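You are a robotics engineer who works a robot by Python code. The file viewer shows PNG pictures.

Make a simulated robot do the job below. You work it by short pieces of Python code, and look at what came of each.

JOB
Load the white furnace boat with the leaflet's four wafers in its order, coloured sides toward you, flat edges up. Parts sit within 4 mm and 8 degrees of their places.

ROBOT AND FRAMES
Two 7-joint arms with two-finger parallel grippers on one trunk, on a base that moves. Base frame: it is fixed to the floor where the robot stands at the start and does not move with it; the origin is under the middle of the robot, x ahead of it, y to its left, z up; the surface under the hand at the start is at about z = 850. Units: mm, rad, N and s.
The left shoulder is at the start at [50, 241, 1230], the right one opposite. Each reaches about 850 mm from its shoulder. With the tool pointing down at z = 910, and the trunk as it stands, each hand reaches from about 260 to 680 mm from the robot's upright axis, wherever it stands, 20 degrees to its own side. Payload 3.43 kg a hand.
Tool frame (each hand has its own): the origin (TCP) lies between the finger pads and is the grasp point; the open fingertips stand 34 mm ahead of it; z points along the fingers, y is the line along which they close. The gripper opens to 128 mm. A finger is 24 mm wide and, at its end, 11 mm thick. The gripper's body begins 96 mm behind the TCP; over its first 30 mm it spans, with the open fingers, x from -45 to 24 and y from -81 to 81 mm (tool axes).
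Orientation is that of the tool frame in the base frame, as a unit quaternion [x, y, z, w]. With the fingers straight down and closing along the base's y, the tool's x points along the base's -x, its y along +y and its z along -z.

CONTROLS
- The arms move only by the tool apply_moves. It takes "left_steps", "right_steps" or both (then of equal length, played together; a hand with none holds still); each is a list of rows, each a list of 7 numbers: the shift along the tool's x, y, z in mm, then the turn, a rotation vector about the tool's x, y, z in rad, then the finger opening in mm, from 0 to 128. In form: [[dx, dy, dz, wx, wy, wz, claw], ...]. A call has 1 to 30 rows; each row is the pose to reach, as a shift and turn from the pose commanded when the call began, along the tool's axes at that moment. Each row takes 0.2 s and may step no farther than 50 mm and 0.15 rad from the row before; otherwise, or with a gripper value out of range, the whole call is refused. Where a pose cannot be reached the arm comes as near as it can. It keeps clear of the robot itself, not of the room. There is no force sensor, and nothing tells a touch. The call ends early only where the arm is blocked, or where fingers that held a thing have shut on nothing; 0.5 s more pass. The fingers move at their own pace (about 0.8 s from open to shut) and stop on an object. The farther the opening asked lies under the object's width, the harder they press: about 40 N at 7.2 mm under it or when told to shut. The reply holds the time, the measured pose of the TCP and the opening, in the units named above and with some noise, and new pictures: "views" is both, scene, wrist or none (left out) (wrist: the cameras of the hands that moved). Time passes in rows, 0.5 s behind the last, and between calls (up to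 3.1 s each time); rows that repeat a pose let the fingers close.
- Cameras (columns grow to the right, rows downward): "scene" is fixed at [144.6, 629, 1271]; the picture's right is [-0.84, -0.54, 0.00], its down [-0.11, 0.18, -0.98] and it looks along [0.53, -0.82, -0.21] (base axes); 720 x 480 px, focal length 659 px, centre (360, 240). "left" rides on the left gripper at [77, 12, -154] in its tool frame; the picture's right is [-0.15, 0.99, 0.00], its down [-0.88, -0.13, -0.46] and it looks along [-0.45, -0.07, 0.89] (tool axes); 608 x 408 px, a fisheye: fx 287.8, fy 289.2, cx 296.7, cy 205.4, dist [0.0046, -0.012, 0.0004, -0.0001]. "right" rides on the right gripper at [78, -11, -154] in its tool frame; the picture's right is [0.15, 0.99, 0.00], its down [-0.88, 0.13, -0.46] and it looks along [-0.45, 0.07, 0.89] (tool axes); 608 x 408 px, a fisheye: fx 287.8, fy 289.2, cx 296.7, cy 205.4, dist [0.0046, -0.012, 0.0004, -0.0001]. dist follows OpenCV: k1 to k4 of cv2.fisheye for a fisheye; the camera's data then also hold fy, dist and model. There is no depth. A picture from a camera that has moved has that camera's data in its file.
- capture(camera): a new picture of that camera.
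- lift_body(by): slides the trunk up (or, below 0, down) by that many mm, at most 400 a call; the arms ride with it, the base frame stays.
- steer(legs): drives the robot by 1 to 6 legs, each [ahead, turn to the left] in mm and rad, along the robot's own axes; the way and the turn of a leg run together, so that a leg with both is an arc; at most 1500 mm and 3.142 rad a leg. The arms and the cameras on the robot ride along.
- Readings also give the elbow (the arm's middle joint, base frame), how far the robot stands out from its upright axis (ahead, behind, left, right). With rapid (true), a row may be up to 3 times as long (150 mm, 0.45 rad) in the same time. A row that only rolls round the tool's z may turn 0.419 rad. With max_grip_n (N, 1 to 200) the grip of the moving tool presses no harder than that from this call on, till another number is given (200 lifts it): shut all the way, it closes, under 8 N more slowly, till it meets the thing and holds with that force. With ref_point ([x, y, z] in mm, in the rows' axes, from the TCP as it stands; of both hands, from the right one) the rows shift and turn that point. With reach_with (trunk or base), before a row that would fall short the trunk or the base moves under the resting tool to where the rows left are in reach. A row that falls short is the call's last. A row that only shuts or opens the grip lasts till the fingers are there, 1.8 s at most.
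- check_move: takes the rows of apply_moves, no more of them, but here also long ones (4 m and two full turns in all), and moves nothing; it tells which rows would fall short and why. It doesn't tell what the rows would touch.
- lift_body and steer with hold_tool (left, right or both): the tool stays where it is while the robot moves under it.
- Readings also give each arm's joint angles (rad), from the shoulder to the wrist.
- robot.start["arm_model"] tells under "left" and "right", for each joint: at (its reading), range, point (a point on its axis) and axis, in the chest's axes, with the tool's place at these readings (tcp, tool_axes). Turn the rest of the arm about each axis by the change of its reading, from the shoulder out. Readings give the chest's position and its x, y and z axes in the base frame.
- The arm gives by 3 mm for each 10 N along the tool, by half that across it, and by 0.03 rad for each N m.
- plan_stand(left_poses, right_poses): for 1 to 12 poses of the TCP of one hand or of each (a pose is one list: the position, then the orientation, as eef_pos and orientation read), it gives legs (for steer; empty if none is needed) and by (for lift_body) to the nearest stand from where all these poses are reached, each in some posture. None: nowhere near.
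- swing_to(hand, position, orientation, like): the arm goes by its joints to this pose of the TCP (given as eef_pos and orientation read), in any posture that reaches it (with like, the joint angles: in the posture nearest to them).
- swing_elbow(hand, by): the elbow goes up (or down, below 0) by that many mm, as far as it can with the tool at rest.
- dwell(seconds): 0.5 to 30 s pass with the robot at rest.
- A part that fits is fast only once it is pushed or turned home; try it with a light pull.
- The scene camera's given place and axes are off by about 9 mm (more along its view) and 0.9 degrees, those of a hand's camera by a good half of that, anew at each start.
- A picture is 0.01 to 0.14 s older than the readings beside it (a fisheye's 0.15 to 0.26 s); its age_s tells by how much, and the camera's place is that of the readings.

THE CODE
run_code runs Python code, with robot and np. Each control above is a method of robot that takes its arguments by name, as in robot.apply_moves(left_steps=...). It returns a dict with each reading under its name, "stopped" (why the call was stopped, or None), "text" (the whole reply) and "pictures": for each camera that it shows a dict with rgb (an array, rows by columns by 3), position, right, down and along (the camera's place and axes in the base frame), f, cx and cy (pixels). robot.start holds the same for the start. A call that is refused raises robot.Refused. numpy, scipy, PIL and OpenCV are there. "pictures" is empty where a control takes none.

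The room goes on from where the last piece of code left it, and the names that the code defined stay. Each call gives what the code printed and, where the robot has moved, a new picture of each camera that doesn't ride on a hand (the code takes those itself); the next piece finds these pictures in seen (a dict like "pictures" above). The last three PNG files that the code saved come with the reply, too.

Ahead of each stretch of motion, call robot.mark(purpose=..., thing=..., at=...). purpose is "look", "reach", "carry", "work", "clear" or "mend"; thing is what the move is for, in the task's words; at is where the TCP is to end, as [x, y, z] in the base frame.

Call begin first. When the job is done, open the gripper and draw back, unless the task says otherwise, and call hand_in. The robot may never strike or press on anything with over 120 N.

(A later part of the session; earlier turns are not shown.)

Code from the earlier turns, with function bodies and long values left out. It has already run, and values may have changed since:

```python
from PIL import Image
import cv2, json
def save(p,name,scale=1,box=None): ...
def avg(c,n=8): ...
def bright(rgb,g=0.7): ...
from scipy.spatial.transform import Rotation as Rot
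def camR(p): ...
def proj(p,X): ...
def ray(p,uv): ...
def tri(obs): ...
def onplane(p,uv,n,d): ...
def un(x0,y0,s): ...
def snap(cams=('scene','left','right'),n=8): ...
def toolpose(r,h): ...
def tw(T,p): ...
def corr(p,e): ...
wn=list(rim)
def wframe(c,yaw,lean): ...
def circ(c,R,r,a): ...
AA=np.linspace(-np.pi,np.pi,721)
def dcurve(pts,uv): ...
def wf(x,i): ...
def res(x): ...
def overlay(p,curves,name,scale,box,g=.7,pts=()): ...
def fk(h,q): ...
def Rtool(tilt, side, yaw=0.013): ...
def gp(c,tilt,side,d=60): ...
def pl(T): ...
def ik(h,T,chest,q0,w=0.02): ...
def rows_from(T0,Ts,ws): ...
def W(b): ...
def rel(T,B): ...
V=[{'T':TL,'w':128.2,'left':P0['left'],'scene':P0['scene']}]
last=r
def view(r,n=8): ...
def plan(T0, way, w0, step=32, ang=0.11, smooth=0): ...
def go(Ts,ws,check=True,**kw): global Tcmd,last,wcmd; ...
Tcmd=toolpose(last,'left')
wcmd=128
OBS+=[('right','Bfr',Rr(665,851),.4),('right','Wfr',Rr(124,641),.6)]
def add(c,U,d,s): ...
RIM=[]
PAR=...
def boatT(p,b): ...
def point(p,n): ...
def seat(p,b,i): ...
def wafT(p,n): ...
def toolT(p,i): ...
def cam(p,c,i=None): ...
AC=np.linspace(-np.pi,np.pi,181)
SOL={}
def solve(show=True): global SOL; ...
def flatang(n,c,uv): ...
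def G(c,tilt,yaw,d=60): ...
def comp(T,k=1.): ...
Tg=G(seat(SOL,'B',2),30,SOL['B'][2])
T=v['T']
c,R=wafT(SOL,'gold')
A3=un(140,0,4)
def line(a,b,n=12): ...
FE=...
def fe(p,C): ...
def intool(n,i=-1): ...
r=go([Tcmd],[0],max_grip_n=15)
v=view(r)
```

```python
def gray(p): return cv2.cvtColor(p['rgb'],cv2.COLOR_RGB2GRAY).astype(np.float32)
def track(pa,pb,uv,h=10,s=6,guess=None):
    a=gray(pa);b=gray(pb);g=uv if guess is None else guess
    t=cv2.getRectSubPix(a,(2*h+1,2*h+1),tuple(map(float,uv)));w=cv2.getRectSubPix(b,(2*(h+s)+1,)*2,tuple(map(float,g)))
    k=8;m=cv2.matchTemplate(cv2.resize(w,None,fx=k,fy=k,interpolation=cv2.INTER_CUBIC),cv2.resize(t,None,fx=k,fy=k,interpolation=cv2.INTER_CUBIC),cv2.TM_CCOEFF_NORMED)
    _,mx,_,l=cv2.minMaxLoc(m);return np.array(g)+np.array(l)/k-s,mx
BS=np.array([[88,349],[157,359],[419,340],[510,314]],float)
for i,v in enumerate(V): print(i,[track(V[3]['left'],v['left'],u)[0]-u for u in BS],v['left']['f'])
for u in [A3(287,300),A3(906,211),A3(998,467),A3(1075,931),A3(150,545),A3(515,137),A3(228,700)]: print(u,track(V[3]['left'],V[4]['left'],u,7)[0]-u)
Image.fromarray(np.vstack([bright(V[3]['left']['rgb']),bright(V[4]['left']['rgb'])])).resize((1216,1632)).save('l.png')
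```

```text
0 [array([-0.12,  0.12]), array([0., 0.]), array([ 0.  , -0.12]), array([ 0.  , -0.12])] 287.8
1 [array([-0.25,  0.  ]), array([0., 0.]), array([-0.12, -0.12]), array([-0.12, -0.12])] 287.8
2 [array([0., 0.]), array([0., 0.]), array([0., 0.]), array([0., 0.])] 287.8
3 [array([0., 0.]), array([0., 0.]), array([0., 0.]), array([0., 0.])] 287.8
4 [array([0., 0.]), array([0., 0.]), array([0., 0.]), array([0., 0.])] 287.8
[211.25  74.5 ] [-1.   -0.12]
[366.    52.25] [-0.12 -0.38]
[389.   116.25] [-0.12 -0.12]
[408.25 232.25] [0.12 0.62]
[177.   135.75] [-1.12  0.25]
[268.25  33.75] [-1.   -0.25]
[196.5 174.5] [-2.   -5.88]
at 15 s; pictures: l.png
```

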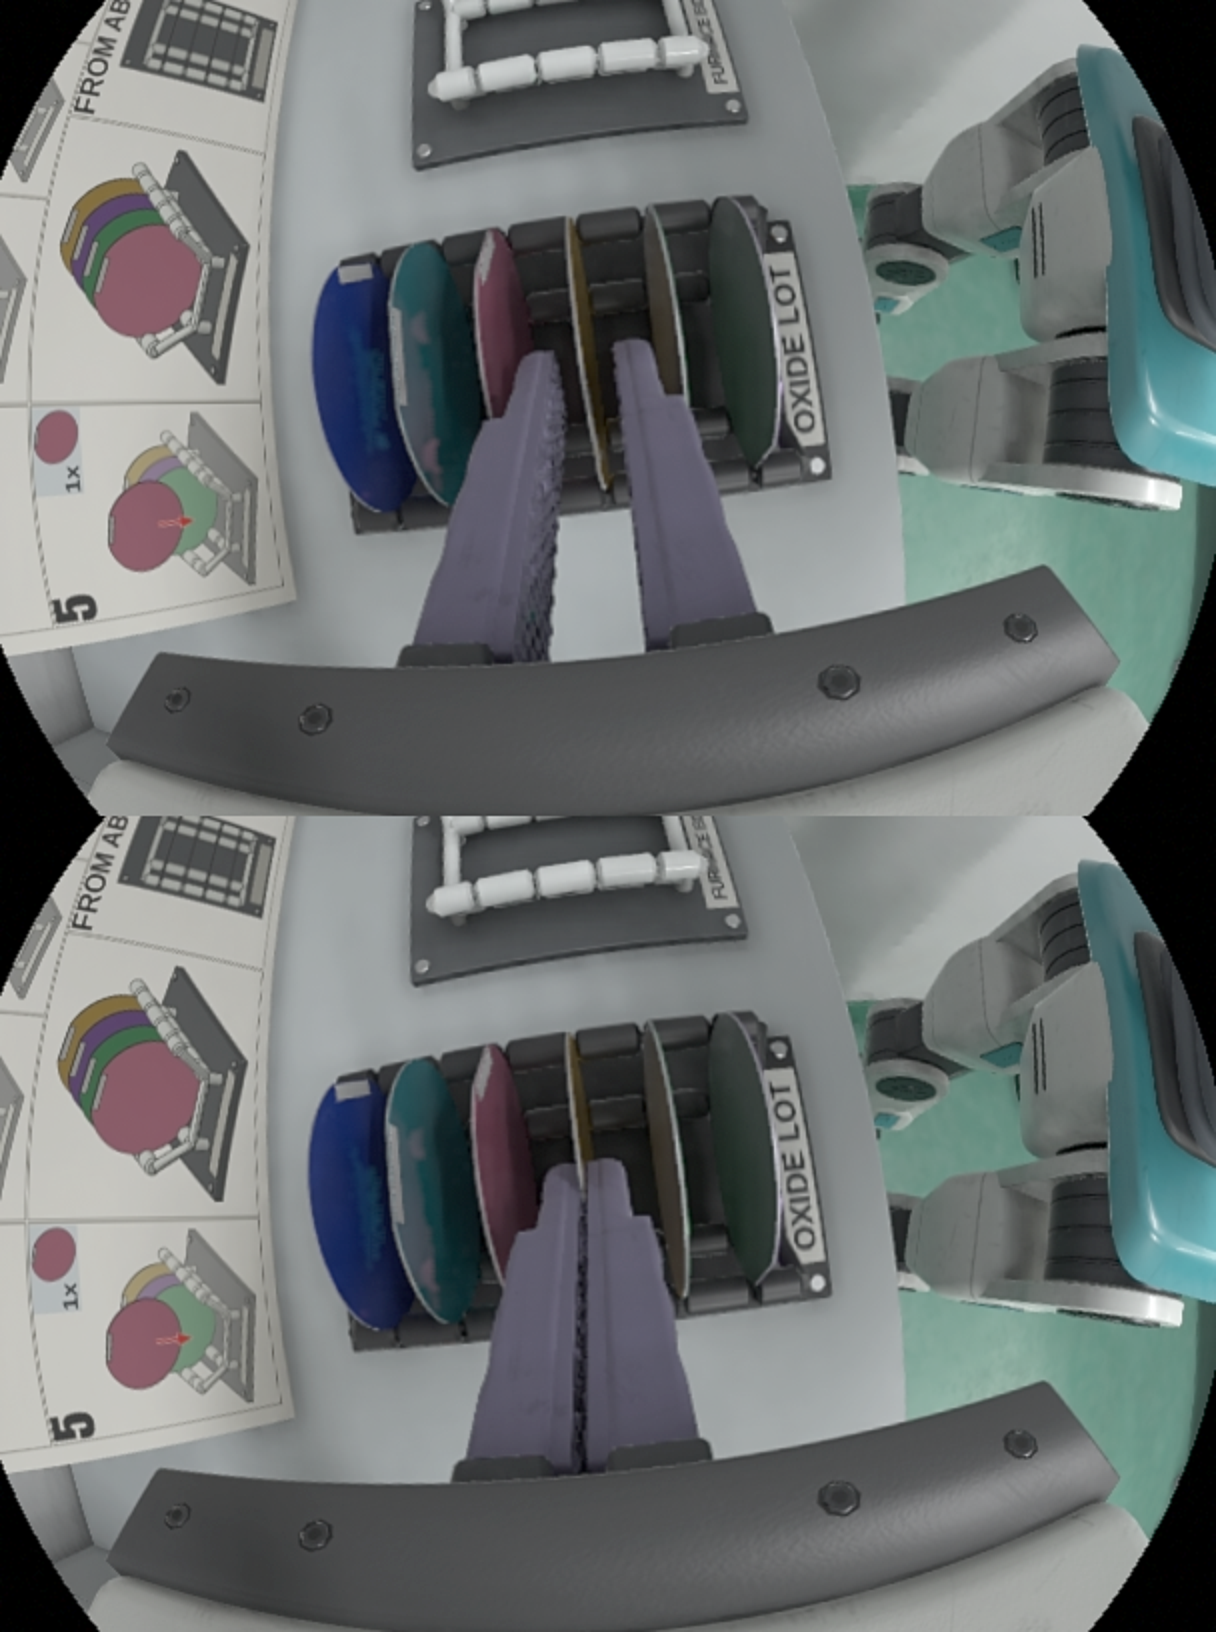

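```python
for i in (2,3): PAR['v%d'%i]=(np.zeros(6),[1.5,2,2,.008,.008,.012])
for c,n,uv,s in list(OBS):
    if c==3 and n not in('BUL3',):
        u,m=track(V[3]['left'],V[4]['left'],uv,5,4);print(n,u-uv,round(m,2))
        if m>.9: OBS.append((4,n,u,s))
for n,a in dict(green=[(748,430),(777,550),(799,700),(810,800),(813,900)],purple=[(935,425),(968,520),(992,660),(999,780)],pink=[(385,620),(392,730),(408,820),(430,900)],teal=[(220,550),(255,900),(297,985)],blue=[(58,720),(76,870),(130,985)]).items(): RIM.append((4,n,np.array([A3(*b) for b in a]),.5))
FE=[FE[0],(4,[12,.7],[(614,700),(615,800),(616,950),(616,1100),(616,1190)]),(4,[12,-.7],[(600,800),(595,950),(590,1100),(587,1190)])]
so=solve();print(fe(SOL,{i:cam(SOL,i) for i in (3,4)}));intool('gold')
T=toolT(SOL,4);print(onplane(cam(SOL,4),[A3(574,450),A3(585,600),A3(598,700)],T[1][:,1],T[1][:,1]@T[0])-seat(SOL,'B',2))
overlay(cam(SOL,4),[circ(*wafT(SOL,n),SOL['waf'][0],AA) for n in wn],'l.png',5,(140,0,440,280),pts=[point(SOL,b+a+str(i+1)) for b,N in(('W',4),('B',6)) for a in('UL','UR','LL','LR') for i in range(N)])
```

```text
Wfr [-1.12 -0.12] 0.91
Wfl [-1.   -0.12] 0.98
Wnl [-0.25 -0.5 ] 0.99
Bnr [-0.12  0.  ] 0.99
Bnl [0.12 0.62] 0.99
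WUL4 [-1.   -0.62] 0.98
WUL3 [-1.   -0.25] 0.98
WUL2 [-0.62 -0.25] 0.96
WUL1 [-0.38 -0.5 ] 0.96
BUL1 [-0.12  1.  ] 0.97
BUL6 [-1.25  0.88] 0.98
BUR2 [-0.62 -0.5 ] 0.96
he [-1.5385 -5.116  16.9573  0.0063  0.0145 -0.0029] +- [0.2379 0.521  0.5848 0.0023 0.0017 0.0024]
scene [ -2.2695   4.8209 -12.1389   0.0092  -0.0113  -0.0112] +- 
right [ 1.1775  0.6096  4.3556 -0.0093  0.0104  0.0045] +- 
W [ 579.0278 -140.701     0.018 ] +- [0.6705 0.7226 0.0027]
B [567.8204  47.656    0.0185] +- [0.5456 0.5829 0.0024]
geo [859.804   27.9082  56.5782  41.2967  41.1564  52.5485 905.9178  29.3979 874.2387] +- 
waf [ 49.7169 916.1792] +- [0.3996 0.9339]
purple [ 0.038  -0.0002 -0.01  ] +- 
green [ 0.0132  0.0023 -0.0017] +- 
gold [-0.0334  0.0085 -0.0017] +- 
pink [ 0.2229  0.0119 -0.0064] +- 
teal [ 0.2676 -0.0063  0.0068] +- 
blue [-0.1594 -0.0065 -0.0093] +- 
v0 [ 0.3961 -0.1481  0.14   -0.0012 -0.0031 -0.0018] +- 
v1 [-0.7168  0.104   0.1941 -0.0007  0.      0.0014] +- 
v2 [-0.8175 -0.4296  1.7494 -0.0055  0.0006 -0.0093] +- 
v3 [ 0.4704  0.4204  1.4307 -0.0054  0.0033  0.0024] +- 
v4 [ 0.0377 -0.1798 -0.4124 -0.003   0.0043 -0.0003] +- 
rms 0.7310036869574237 []
fingers [ 0.27 -1.88  1.14  1.04 -0.55 -1.01 -0.87  2.37  1.89  0.1  -0.07 -0.21  1.02  0.01 -1.57 -0.17 -0.59 -0.57  0.13  0.07  0.35  0.2 ]
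[ 0.06 -1.26  0.41  0.55  0.27 -0.42 -0.79 -1.18 -1.27 -1.31  0.23  0.62  1.09  1.41]
gold in tool [ 0.93 -0.46 57.68] [ -0.23 -57.29   0.41] centre [623.59  48.69 916.18]
[[  0.11 -34.91  36.04]
 [ -0.38  -5.82  53.18]
 [ -0.61   7.82  51.79]]
at 15 s; pictures: l.png
```

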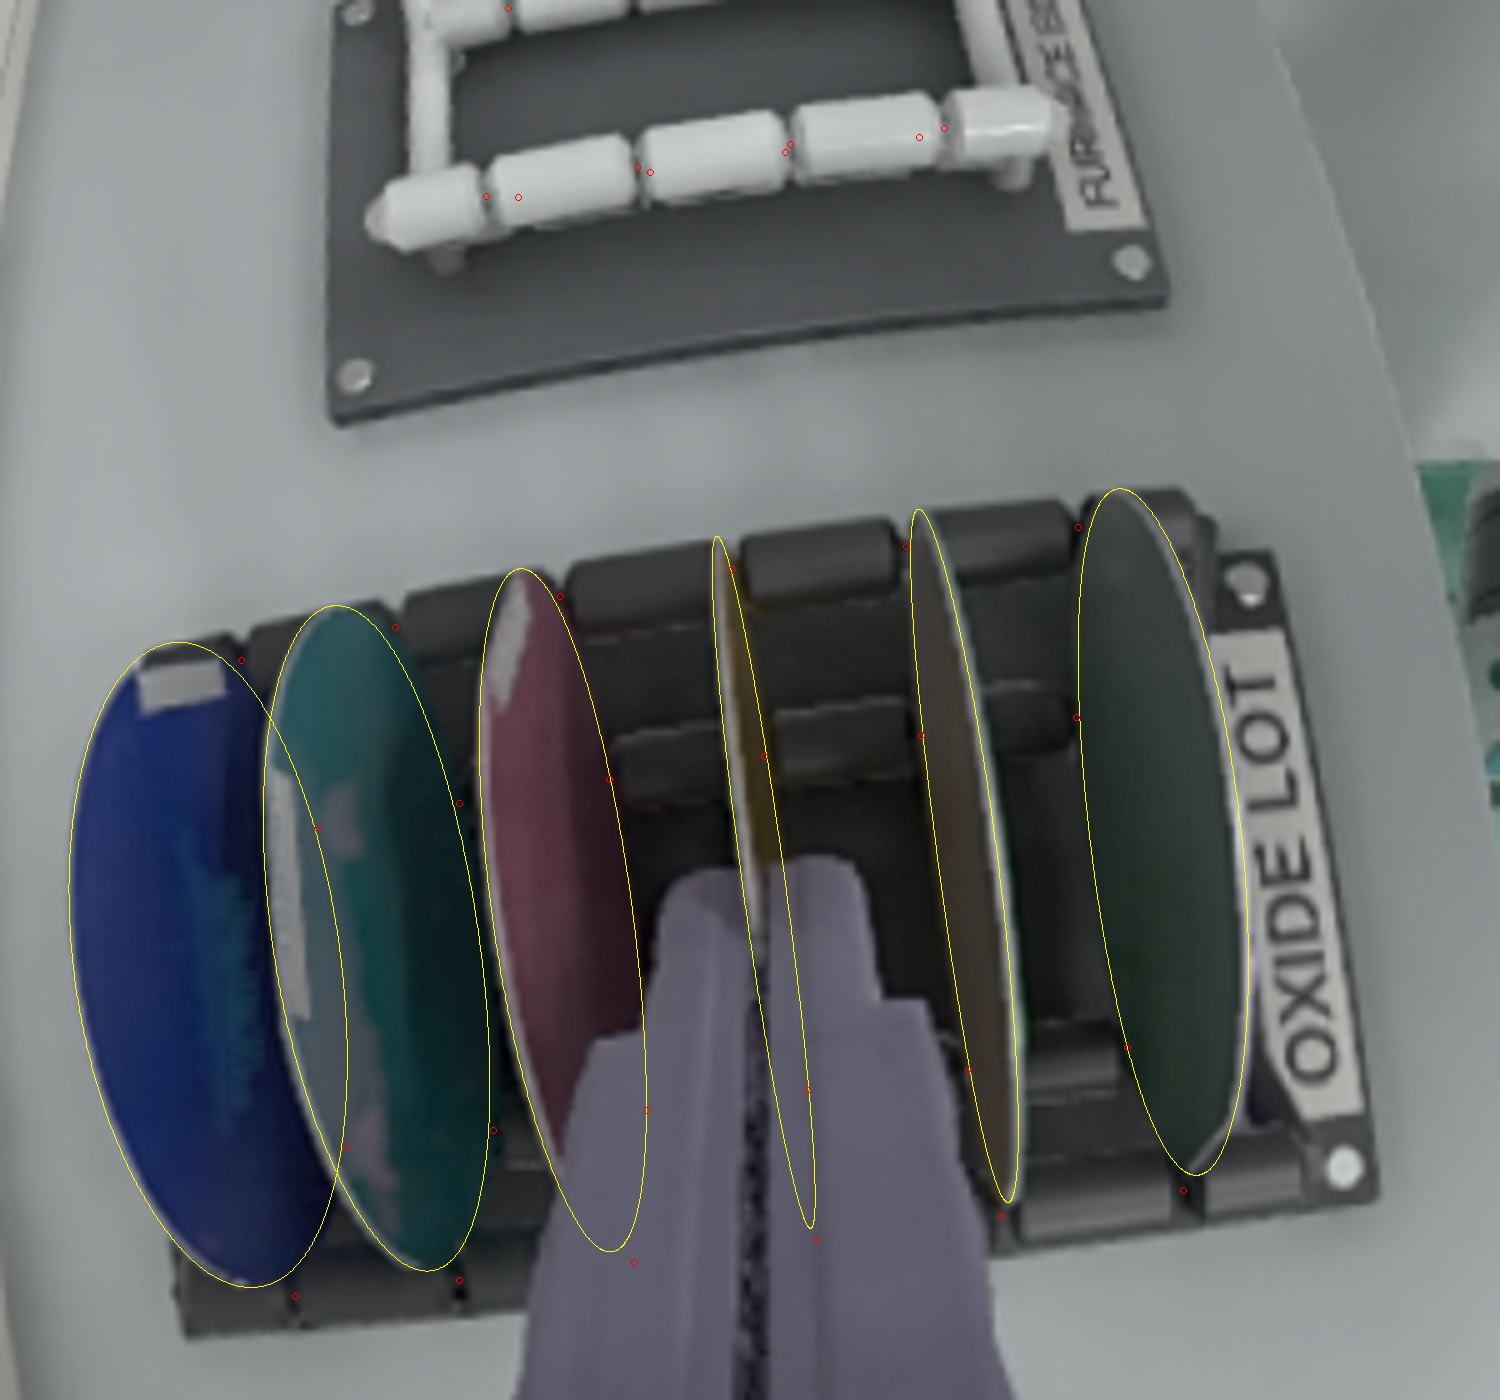

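```python
def Wp(c,tilt,yaw,cw):
    R=Rtool(tilt,-1,yaw);return np.array(c,float)-R@cw,R
def carry_way(n,slot,t0,t1,cw,hover=22):
    a=seat(SOL,'B',wn.index(n));b=seat(SOL,'W',slot);yaw=SOL['B'][2];Rz=Rot.from_euler('z',yaw).as_matrix()
    d=Rz.T@(b-a);way=[]
    for fx,fy,z,ft in [(0,0,20,0),(0,0,45,.08),(0,.08,68,.2),(0,.25,82,.38),(0,.45,86,.55),(.4,.68,84,.75),(.85,.88,72,.92),(1,1,46,1),(1,1,hover,1)]:
        T=Wp(a+Rz@[fx*d[0],fy*d[1],z],t0+(t1-t0)*ft,yaw,cw);way.append(T)
    T0=Wp(a,t0,yaw,cw);dp=Tcmd[0]-T0[0];dr=Rot.from_matrix(Tcmd[1]@T0[1].T).as_rotvec();print('start offset',dp,np.degrees(dr))
    return [((T[0]+k*dp,Rot.from_rotvec(k*dr).as_matrix()@T[1]),0) for T,k in zip(way,[1,1,.9,.7,.5,.3,.1,0,0])]
cw=np.array([0.9,0,57.7])
way=carry_way('gold',3,30,-8.8,cw)
robot.mark(purpose='carry',thing='gold wafer',at=[float(v) for v in Wp(seat(SOL,'W',3),-8.8,.018,cw)[0]])
r=go(*plan(Tcmd,way,0,step=20,ang=.09))
```

```text
start offset [ 1.69 -0.57 -0.24] [-0.18 -0.05  0.11]
rows 18 stopped None pos [ 662.7 -145.8  996. ] err [-0.19  1.33  0.66] [-0.2  -0.24 -0.1 ] w 0.9 q [1.735, 0.044, -1.819, 1.248, -1.354, 1.548, -0.089] elbow [611.8, 109.9, 1277.2] chest [200.9, -8.4, 1229.6]
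at 19 s; pictures: scene
```

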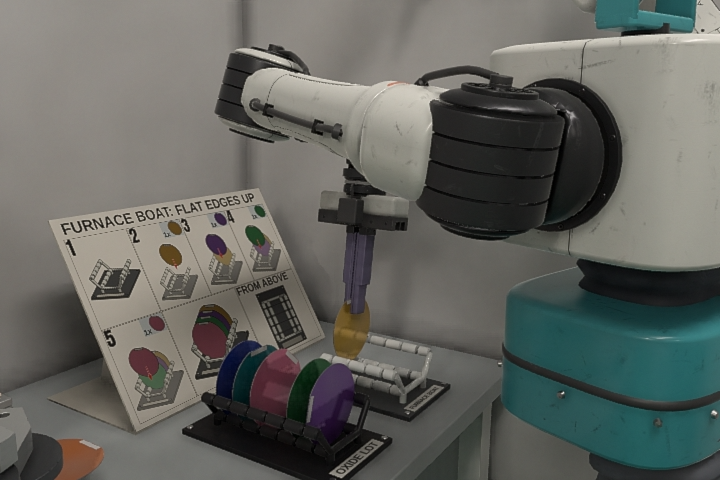

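```python
v=view(last);save(bright(v['left']['rgb'],.9),'l.png',5,(160,60,440,300));save(bright(v['scene']['rgb'],.7),'s.png',9,(300,280,460,430))
print(v['left']['age_s'],v['left']['position'],last['pictures'].keys())
```

```text
5 cam in tool [  76.83   11.68 -153.46] [-19.97 -23.41  96.38]
0.158 [ 652.1 -244.9 1136.2] dict_keys([])
at 19 s; pictures: l.png, s.png
```

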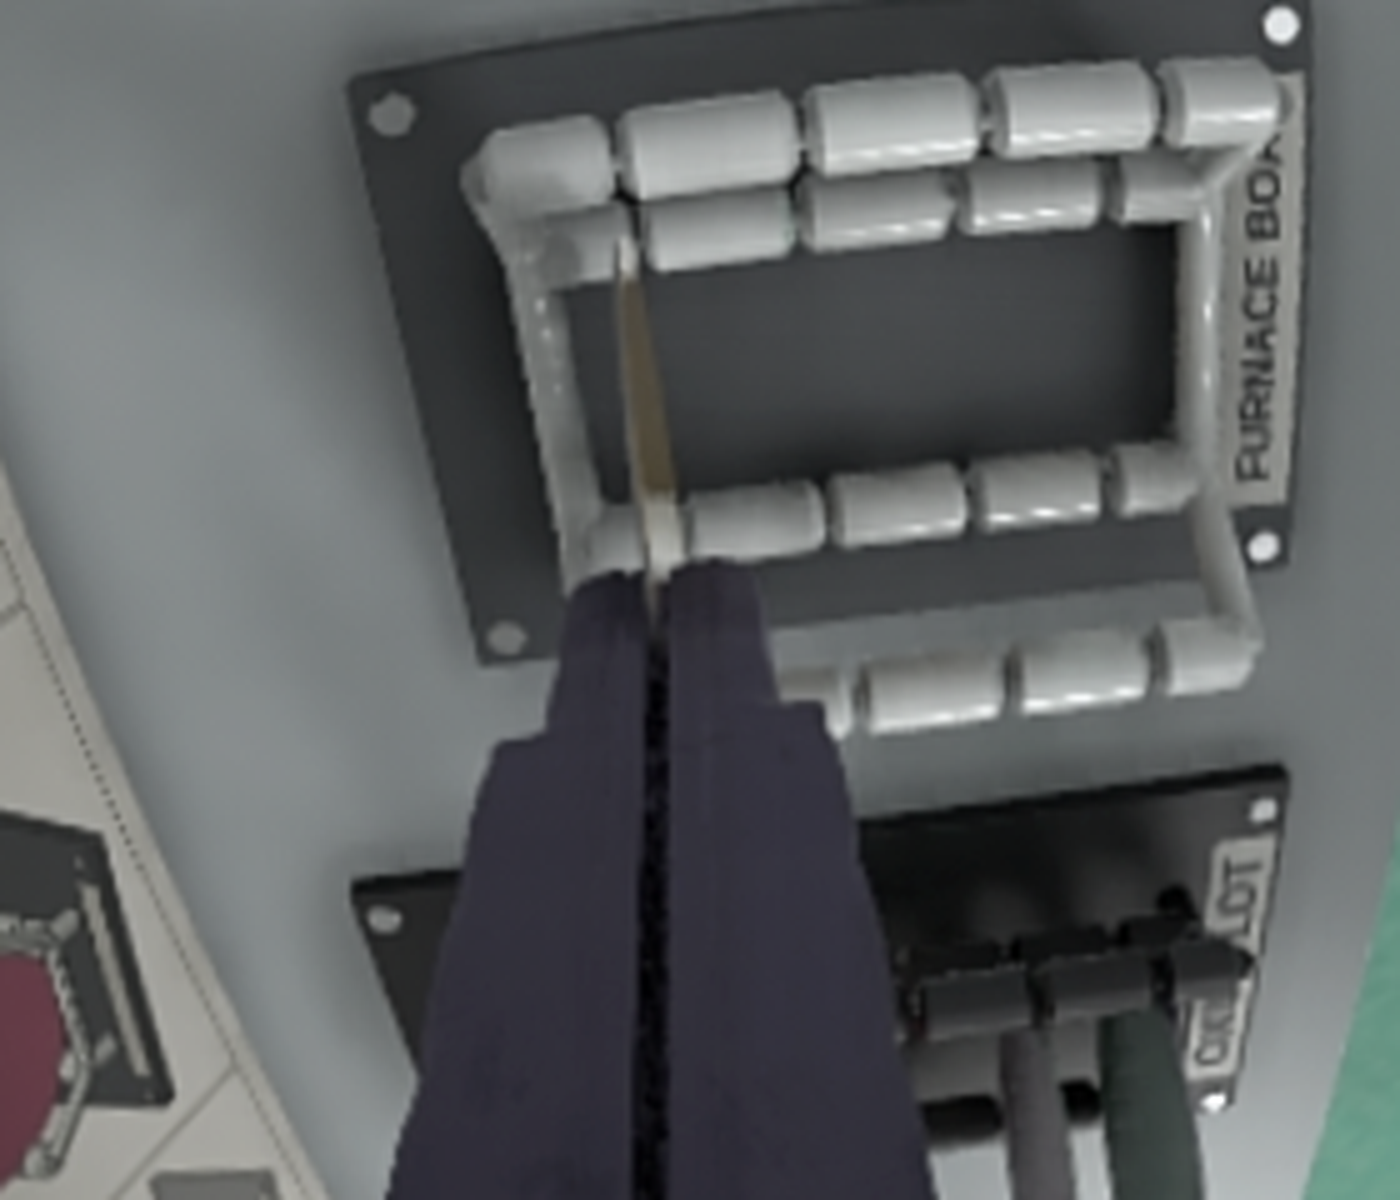

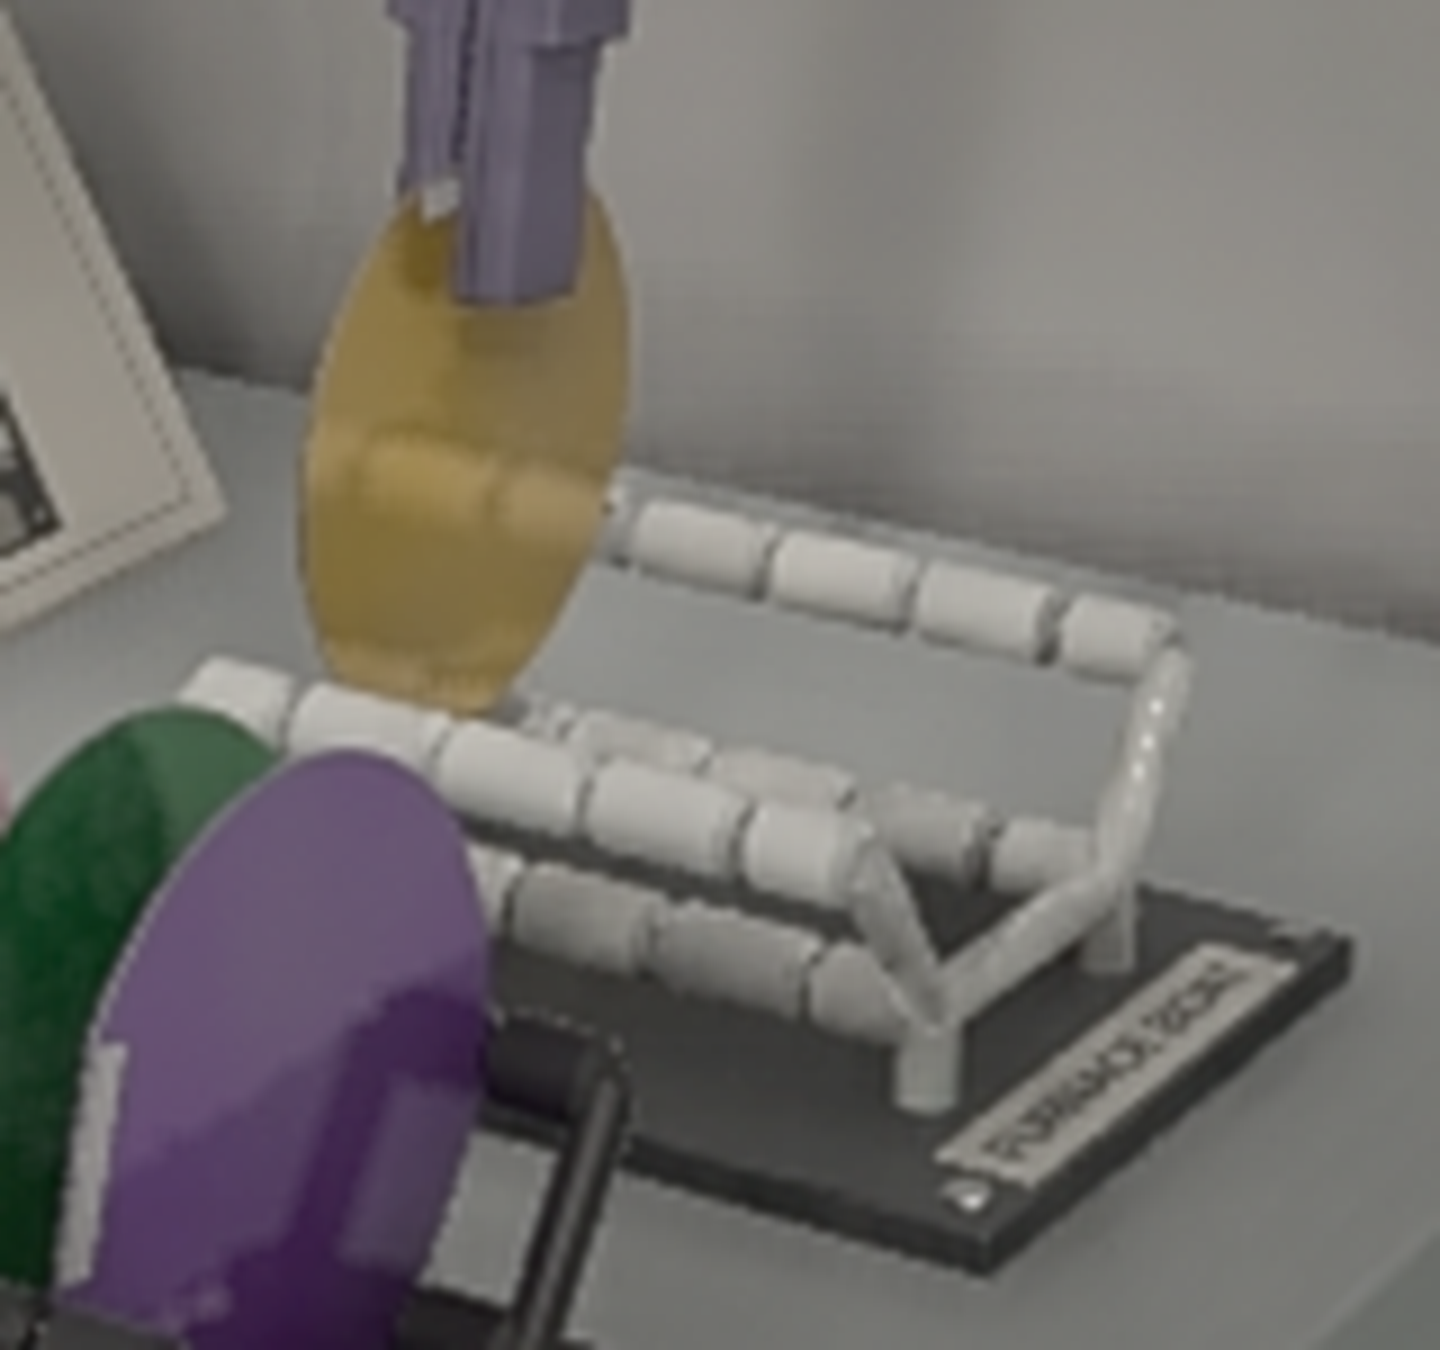

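```python
A5=un(160,60,5);S5=un(300,280,9)
add(5,A5,dict(Wfr=(391,115),Wnr=(1280,23),Wfl=(506,639),Wnl=(1263,546),Bfr=(384,918),Bnr=(1263,810),Bnl=(1213,1102)),.3)
add(5,A5,dict(WUR4=(616,157),WUR3=(802,131),WUR2=(985,112),WUR1=(1158,99),WLR3=(797,220),WLR2=(954,201),WLR1=(1107,188),WLL3=(827,513),WLL2=(969,495),WLL1=(1106,481),WUL3=(858,698),WUL2=(1011,679),WUL1=(1154,659)),.45)
PAR['v5']=(np.array([0,0,1.,0,0,0]),[.8,.8,1.2,.004,.004,.004])
HELD=[]
def heldT(p,n,i):
    T=toolT(p,i);h=p['h'+n];R=T[1]@Rot.from_rotvec([h[3],0,h[4]]).as_matrix()
    return tw(T,h[:3]),np.array([-R[:,1],-R[:,0],-R[:,2]]).T
def hres(p,C):
    return np.concatenate([dcurve(proj(C[c],circ(*heldT(p,n,i),p['waf'][0]+dr,AC)),uv)/.5 for n,c,i,uv,dr in HELD])
PAR['hgold']=([.9,0,57.7,0,0],[1.5,.3,1.5,.004,.004])
HELD+=[('gold','scene',5,np.array([S5(*a) for a in [(301,520),(318,380),(365,260),(630,320),(615,225),(620,460),(570,610),(520,680),(315,650)]]),.4),
('gold',5,5,np.array([A5(*a) for a in [(621,236),(617,290),(624,380),(640,500),(651,590),(655,370),(672,480)]]),0)]
EXTRA=[fe,hres]
so=solve();print(hres(SOL,{c:cam(SOL,c) for c in('scene',5)}))
def offs(n,slot,i=-1):
    i%=len(V);c,R=heldT(SOL,n,i);Rz=boatT(SOL,'W')[1];d=Rz.T@(c-seat(SOL,'W',slot));nn=Rz.T@R[:,0];u=Rz.T@R[:,2]
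    print('wafer - seat',d,'normal yaw,lean deg',np.degrees(nn[1:]),'tilt',np.degrees(np.arctan2(u[1],u[2])));return c,R
offs('gold',3)
allpts=[point(SOL,b+a+str(i+1)) for b,N in(('W',4),('B',6)) for a in('UL','UR','LL','LR') for i in range(N)]
overlay(cam(SOL,5),[circ(*heldT(SOL,'gold',5),SOL['waf'][0],AA)],'l.png',9,(240,70,380,220),pts=allpts)
overlay(cam(SOL,'scene',5),[circ(*heldT(SOL,'gold',5),SOL['waf'][0],AA)],'s.png',9,(310,285,440,400),pts=allpts)
```

```text
he [-1.4908 -5.1127 17.0813  0.006   0.0139 -0.0025] +- [0.2186 0.4749 0.5435 0.002  0.0015 0.0021]
scene [ -2.1535   4.8092 -12.8973   0.0089  -0.0115  -0.0113] +- 
right [ 1.4529  0.6502  4.0132 -0.0092  0.0086  0.0046] +- 
W [ 578.904  -141.4398    0.0172] +- [0.521  0.5359 0.0023]
B [567.8229  47.4548   0.0169] +- [0.4737 0.5145 0.0022]
geo [859.056   28.0111  56.7323  41.035   41.3483  52.2647 904.7463  29.4583 873.4814] +- 
waf [ 49.9606 915.4644] +- [0.3161 0.785 ]
purple [ 0.1999 -0.0009 -0.0095] +- 
green [ 0.046   0.0028 -0.0014] +- 
gold [-0.0313  0.0083 -0.0016] +- 
pink [ 0.2017  0.0111 -0.0064] +- 
teal [ 0.2207 -0.0075  0.007 ] +- 
blue [-0.2057 -0.0081 -0.0092] +- 
v0 [ 0.2752 -0.1281  0.0954 -0.0009 -0.0027 -0.0018] +- 
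v1 [-0.7494  0.1071  0.195  -0.0007  0.0001  0.0013] +- 
v2 [-0.6896 -0.6127  1.6874 -0.0062 -0.0003 -0.0102] +- 
v3 [ 0.6392  0.0917  1.3268 -0.0055  0.0023  0.0015] +- 
v4 [ 0.1898 -0.389  -0.4741 -0.0034  0.0039 -0.0007] +- 
v5 [-0.0826  0.3912  1.3704  0.0017  0.0004  0.0015] +- 
hgold [ 1.2674  0.0131 58.2946 -0.0006  0.0001] +- 
rms 0.7631490315049272 [(5, 'Bfr', array([-0.1,  0.6])), (5, 'WUL2', array([-1.1,  0.7])), (5, 'WUL1', array([-0.8,  1. ]))]
fingers [ 0.29 -1.95  1.19  0.98 -0.4  -1.2  -0.7   2.2   1.95 -0.03  0.01 -0.36  1.22 -0.38 -1.4  -0.53 -0.72 -0.57 -0.05  0.07  0.15  0.1 ]
[-0.38 -0.07 -0.32  0.2   0.57  0.61  1.36  1.    1.08 -0.98  0.77  0.92 -0.11  0.16  0.22 -0.01]
wafer - seat [-0.21  2.15 24.09] normal yaw,lean deg [0.06 0.18] tilt -8.695166632679964
at 19 s; pictures: l.png, s.png
```

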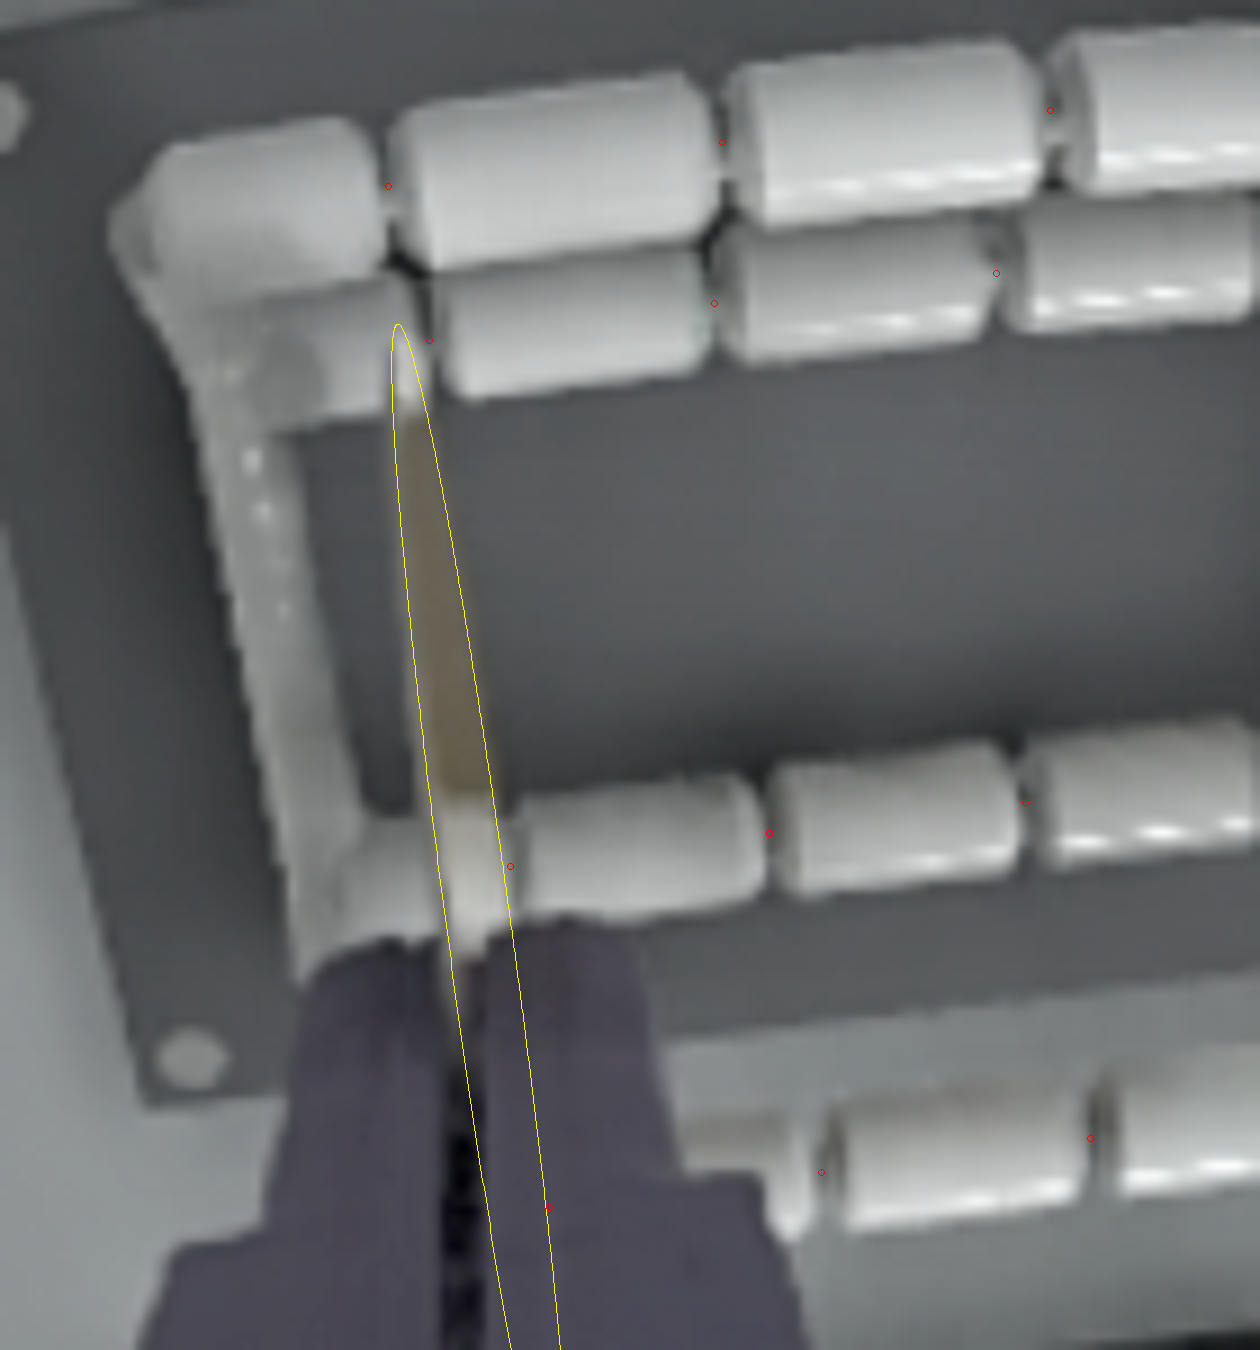

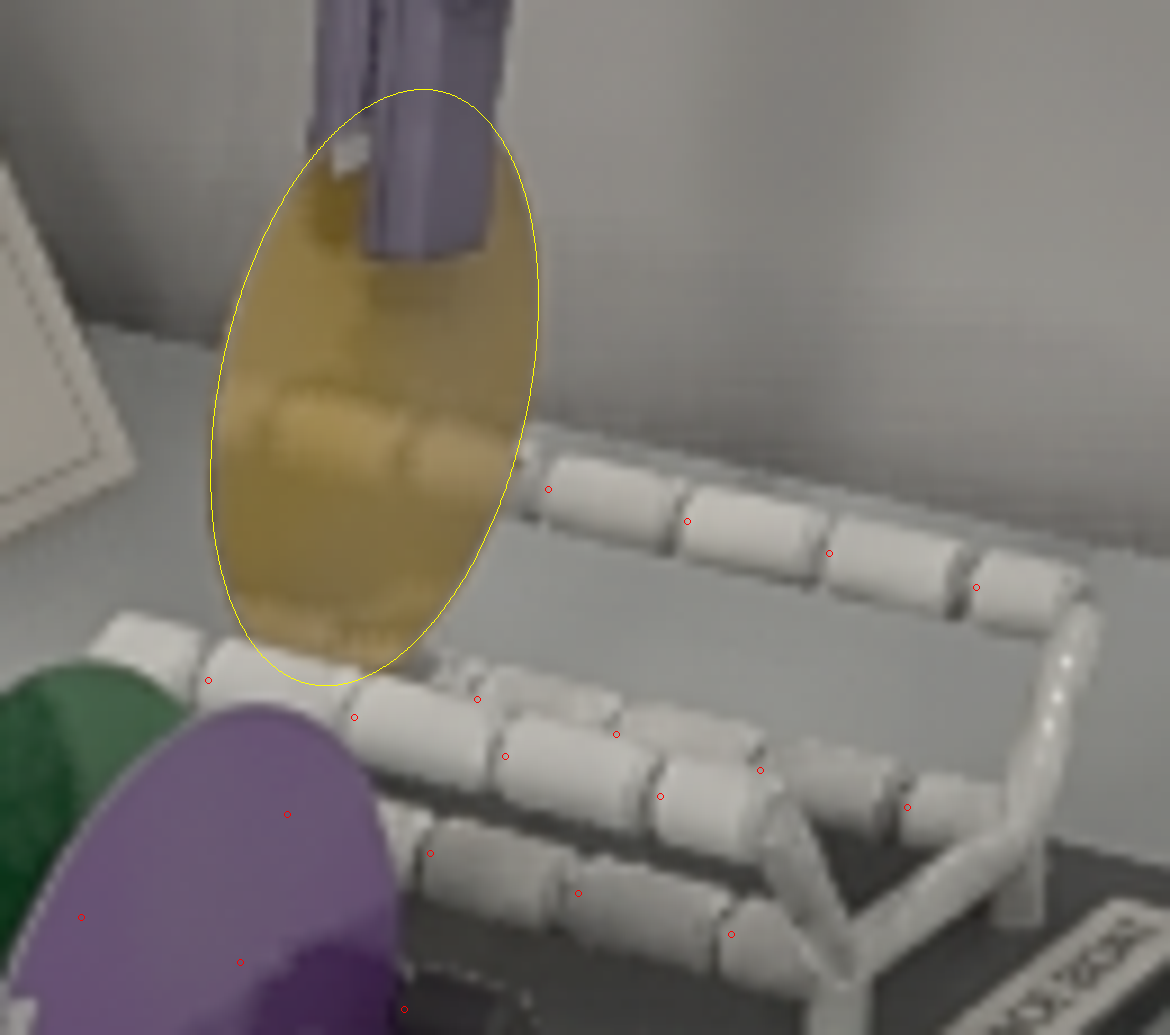

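```python
def lower(d,rv=(0,0,0),fz=(.16,.45,.7,.87,.97,1),fxy=(.6,1,1,1,1,1),w=0):
    Rz=boatT(SOL,'W')[1];c=tw(Tcmd,cw);Ts=[]
    for a,b in zip(fz,fxy):
        R=Rot.from_rotvec(np.radians(rv)*b).as_matrix()@Tcmd[1]
        Ts.append((c+Rz@[d[0]*b,d[1]*b,d[2]*a]-R@cw,R))
    return go(Ts,w)
r=lower([.2,-2.0,-21.8])
v=view(last);save(bright(v['left']['rgb'],.9),'l.png',5,(160,60,440,300));save(bright(v['scene']['rgb'],.7),'s.png',9,(300,280,460,430))
```

```text
rows 6 stopped None pos [ 661.2 -148.7  974.6] err [-1.92  0.43  1.06] [ 0.29 -0.39 -0.19] w 1.0 q [1.696, 0.023, -1.84, 1.225, -1.377, 1.522, -0.089] elbow [607.2, 105.2, 1263.7] chest [201.2, -8.2, 1229.6]
6 cam in tool [  77.49   10.37 -152.73] [-20.16 -23.13  96.4 ]
at 21 s; pictures: scene, l.png, s.png
```

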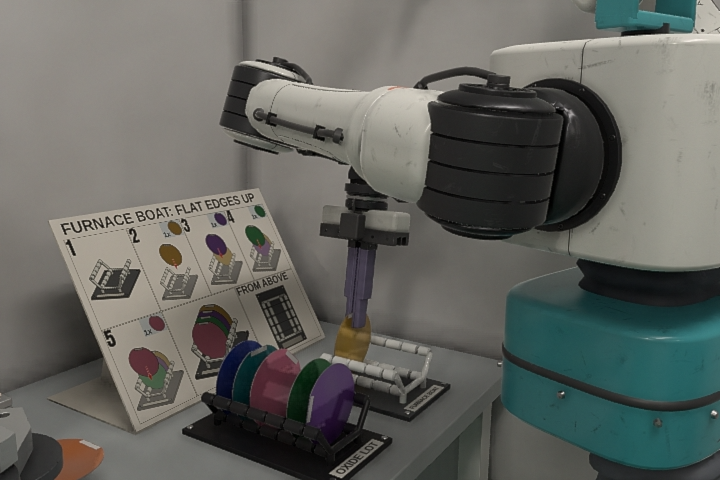

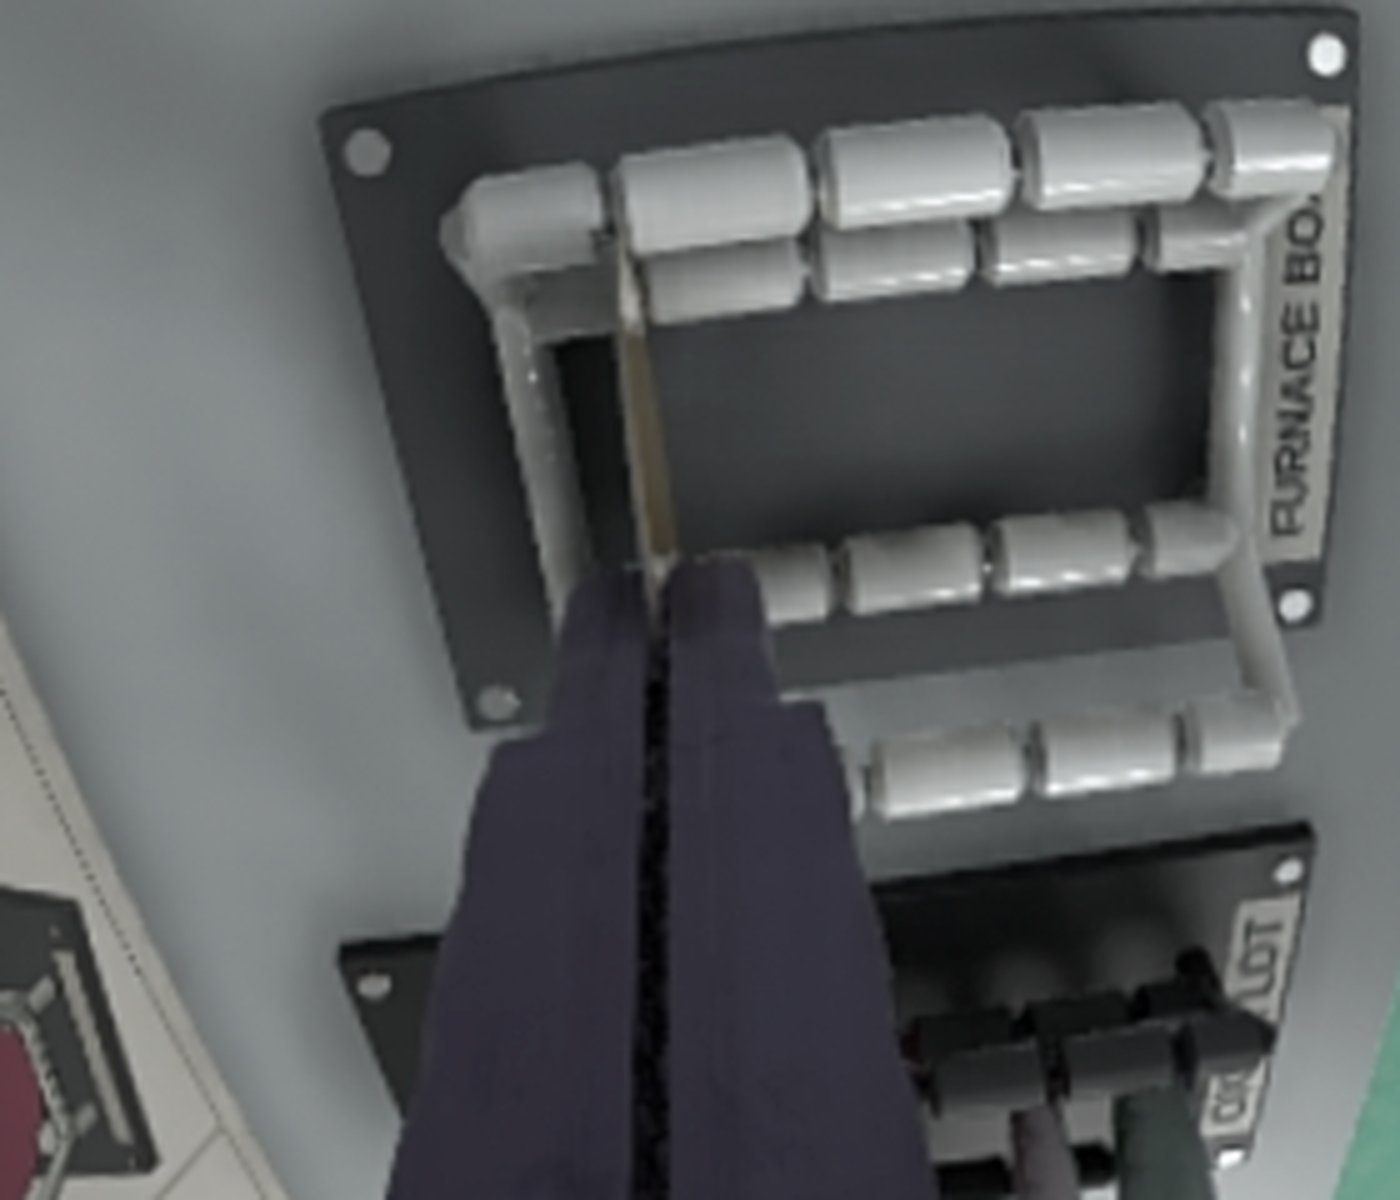

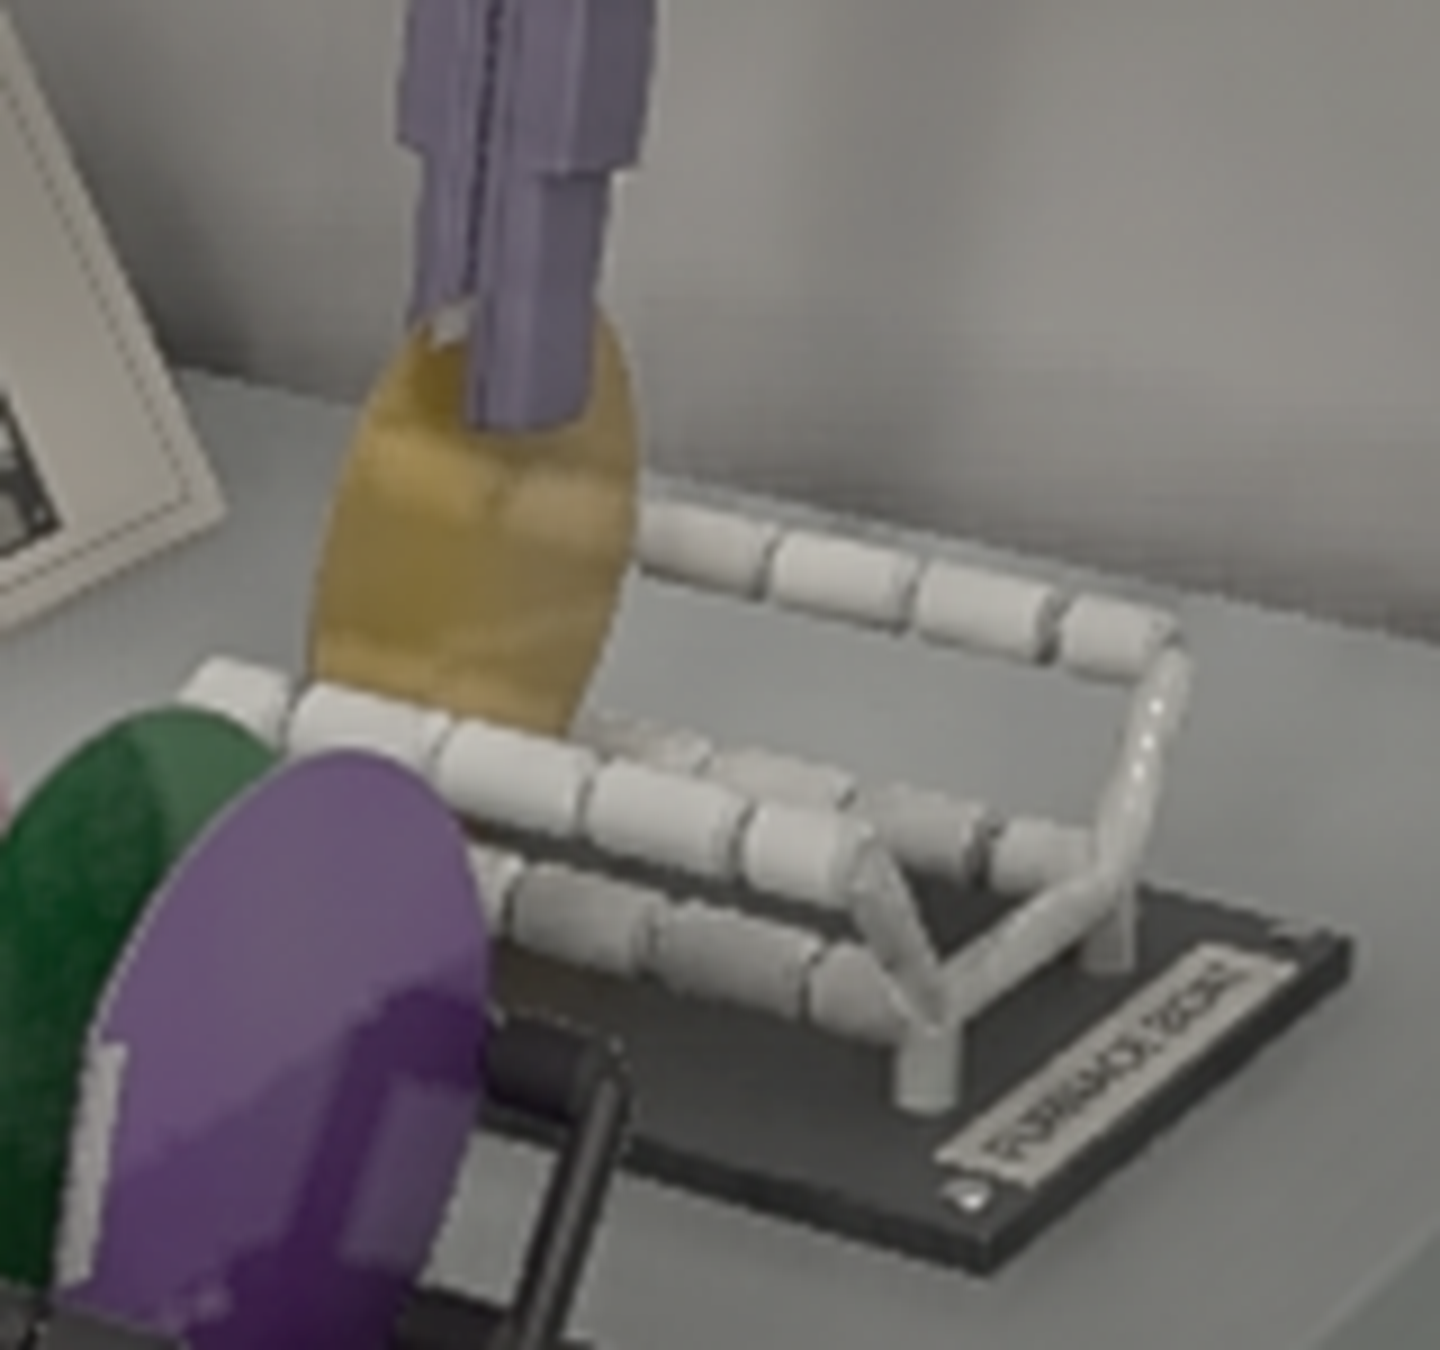

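```python
add(6,A5,dict(Wfr=(367,152),Wnr=(1326,54),Wfl=(498,703),Wnl=(1295,604),Bfr=(373,986),Bnr=(1288,871),Bnl=(1230,1159)),.3)
add(6,A5,dict(WUR4=(609,207),WUR3=(814,181),WUR2=(1015,161),WUR1=(1203,149),WLR3=(807,267),WLR2=(978,248),WLR1=(1141,236),WLL3=(837,578),WLL2=(986,558),WLL1=(1136,543),WUL3=(868,782),WUL2=(1029,758),WUL1=(1180,738)),.5)
HELD+=[('gold','scene',6,np.array([S5(*a) for a in [(309,650),(322,530),(375,385),(639,470),(620,340),(625,590),(585,705)]]),.4),
('gold',6,6,np.array([A5(*a) for a in [(621,236),(619,290),(625,380),(640,500),(651,590),(653,370),(670,480)]]),0)]
so=solve(False);print(SOL['v6'],SOL['hgold'],hres(SOL,{c:cam(SOL,c) for c in('scene',5,6)}));offs('gold',3,5);offs('gold',3)
save(V[6]['left']['rgb'],'l.png',16,(260,80,330,150))
```

```text
[ 0.37  0.46  0.63 -0.    0.    0.  ] [ 1.3  -0.03 58.77 -0.    0.  ] [-0.73 -0.23 -0.29  0.29  0.83  0.53  1.11  0.62  0.5  -0.95  0.82  0.91 -0.2   0.01  0.23  0.09  0.35  0.49  0.41 -0.14 -0.07  0.09 -0.03 -0.95
  0.02  0.51 -0.2   0.01 -0.56 -0.7 ]
wafer - seat [-0.17  2.36 23.56] normal yaw,lean deg [-0.03  0.17] tilt -8.688659154016513
wafer - seat [-1.01 -0.08  1.73] normal yaw,lean deg [-0.08  0.27] tilt -9.06366107839521
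at 21 s; pictures: l.png
```

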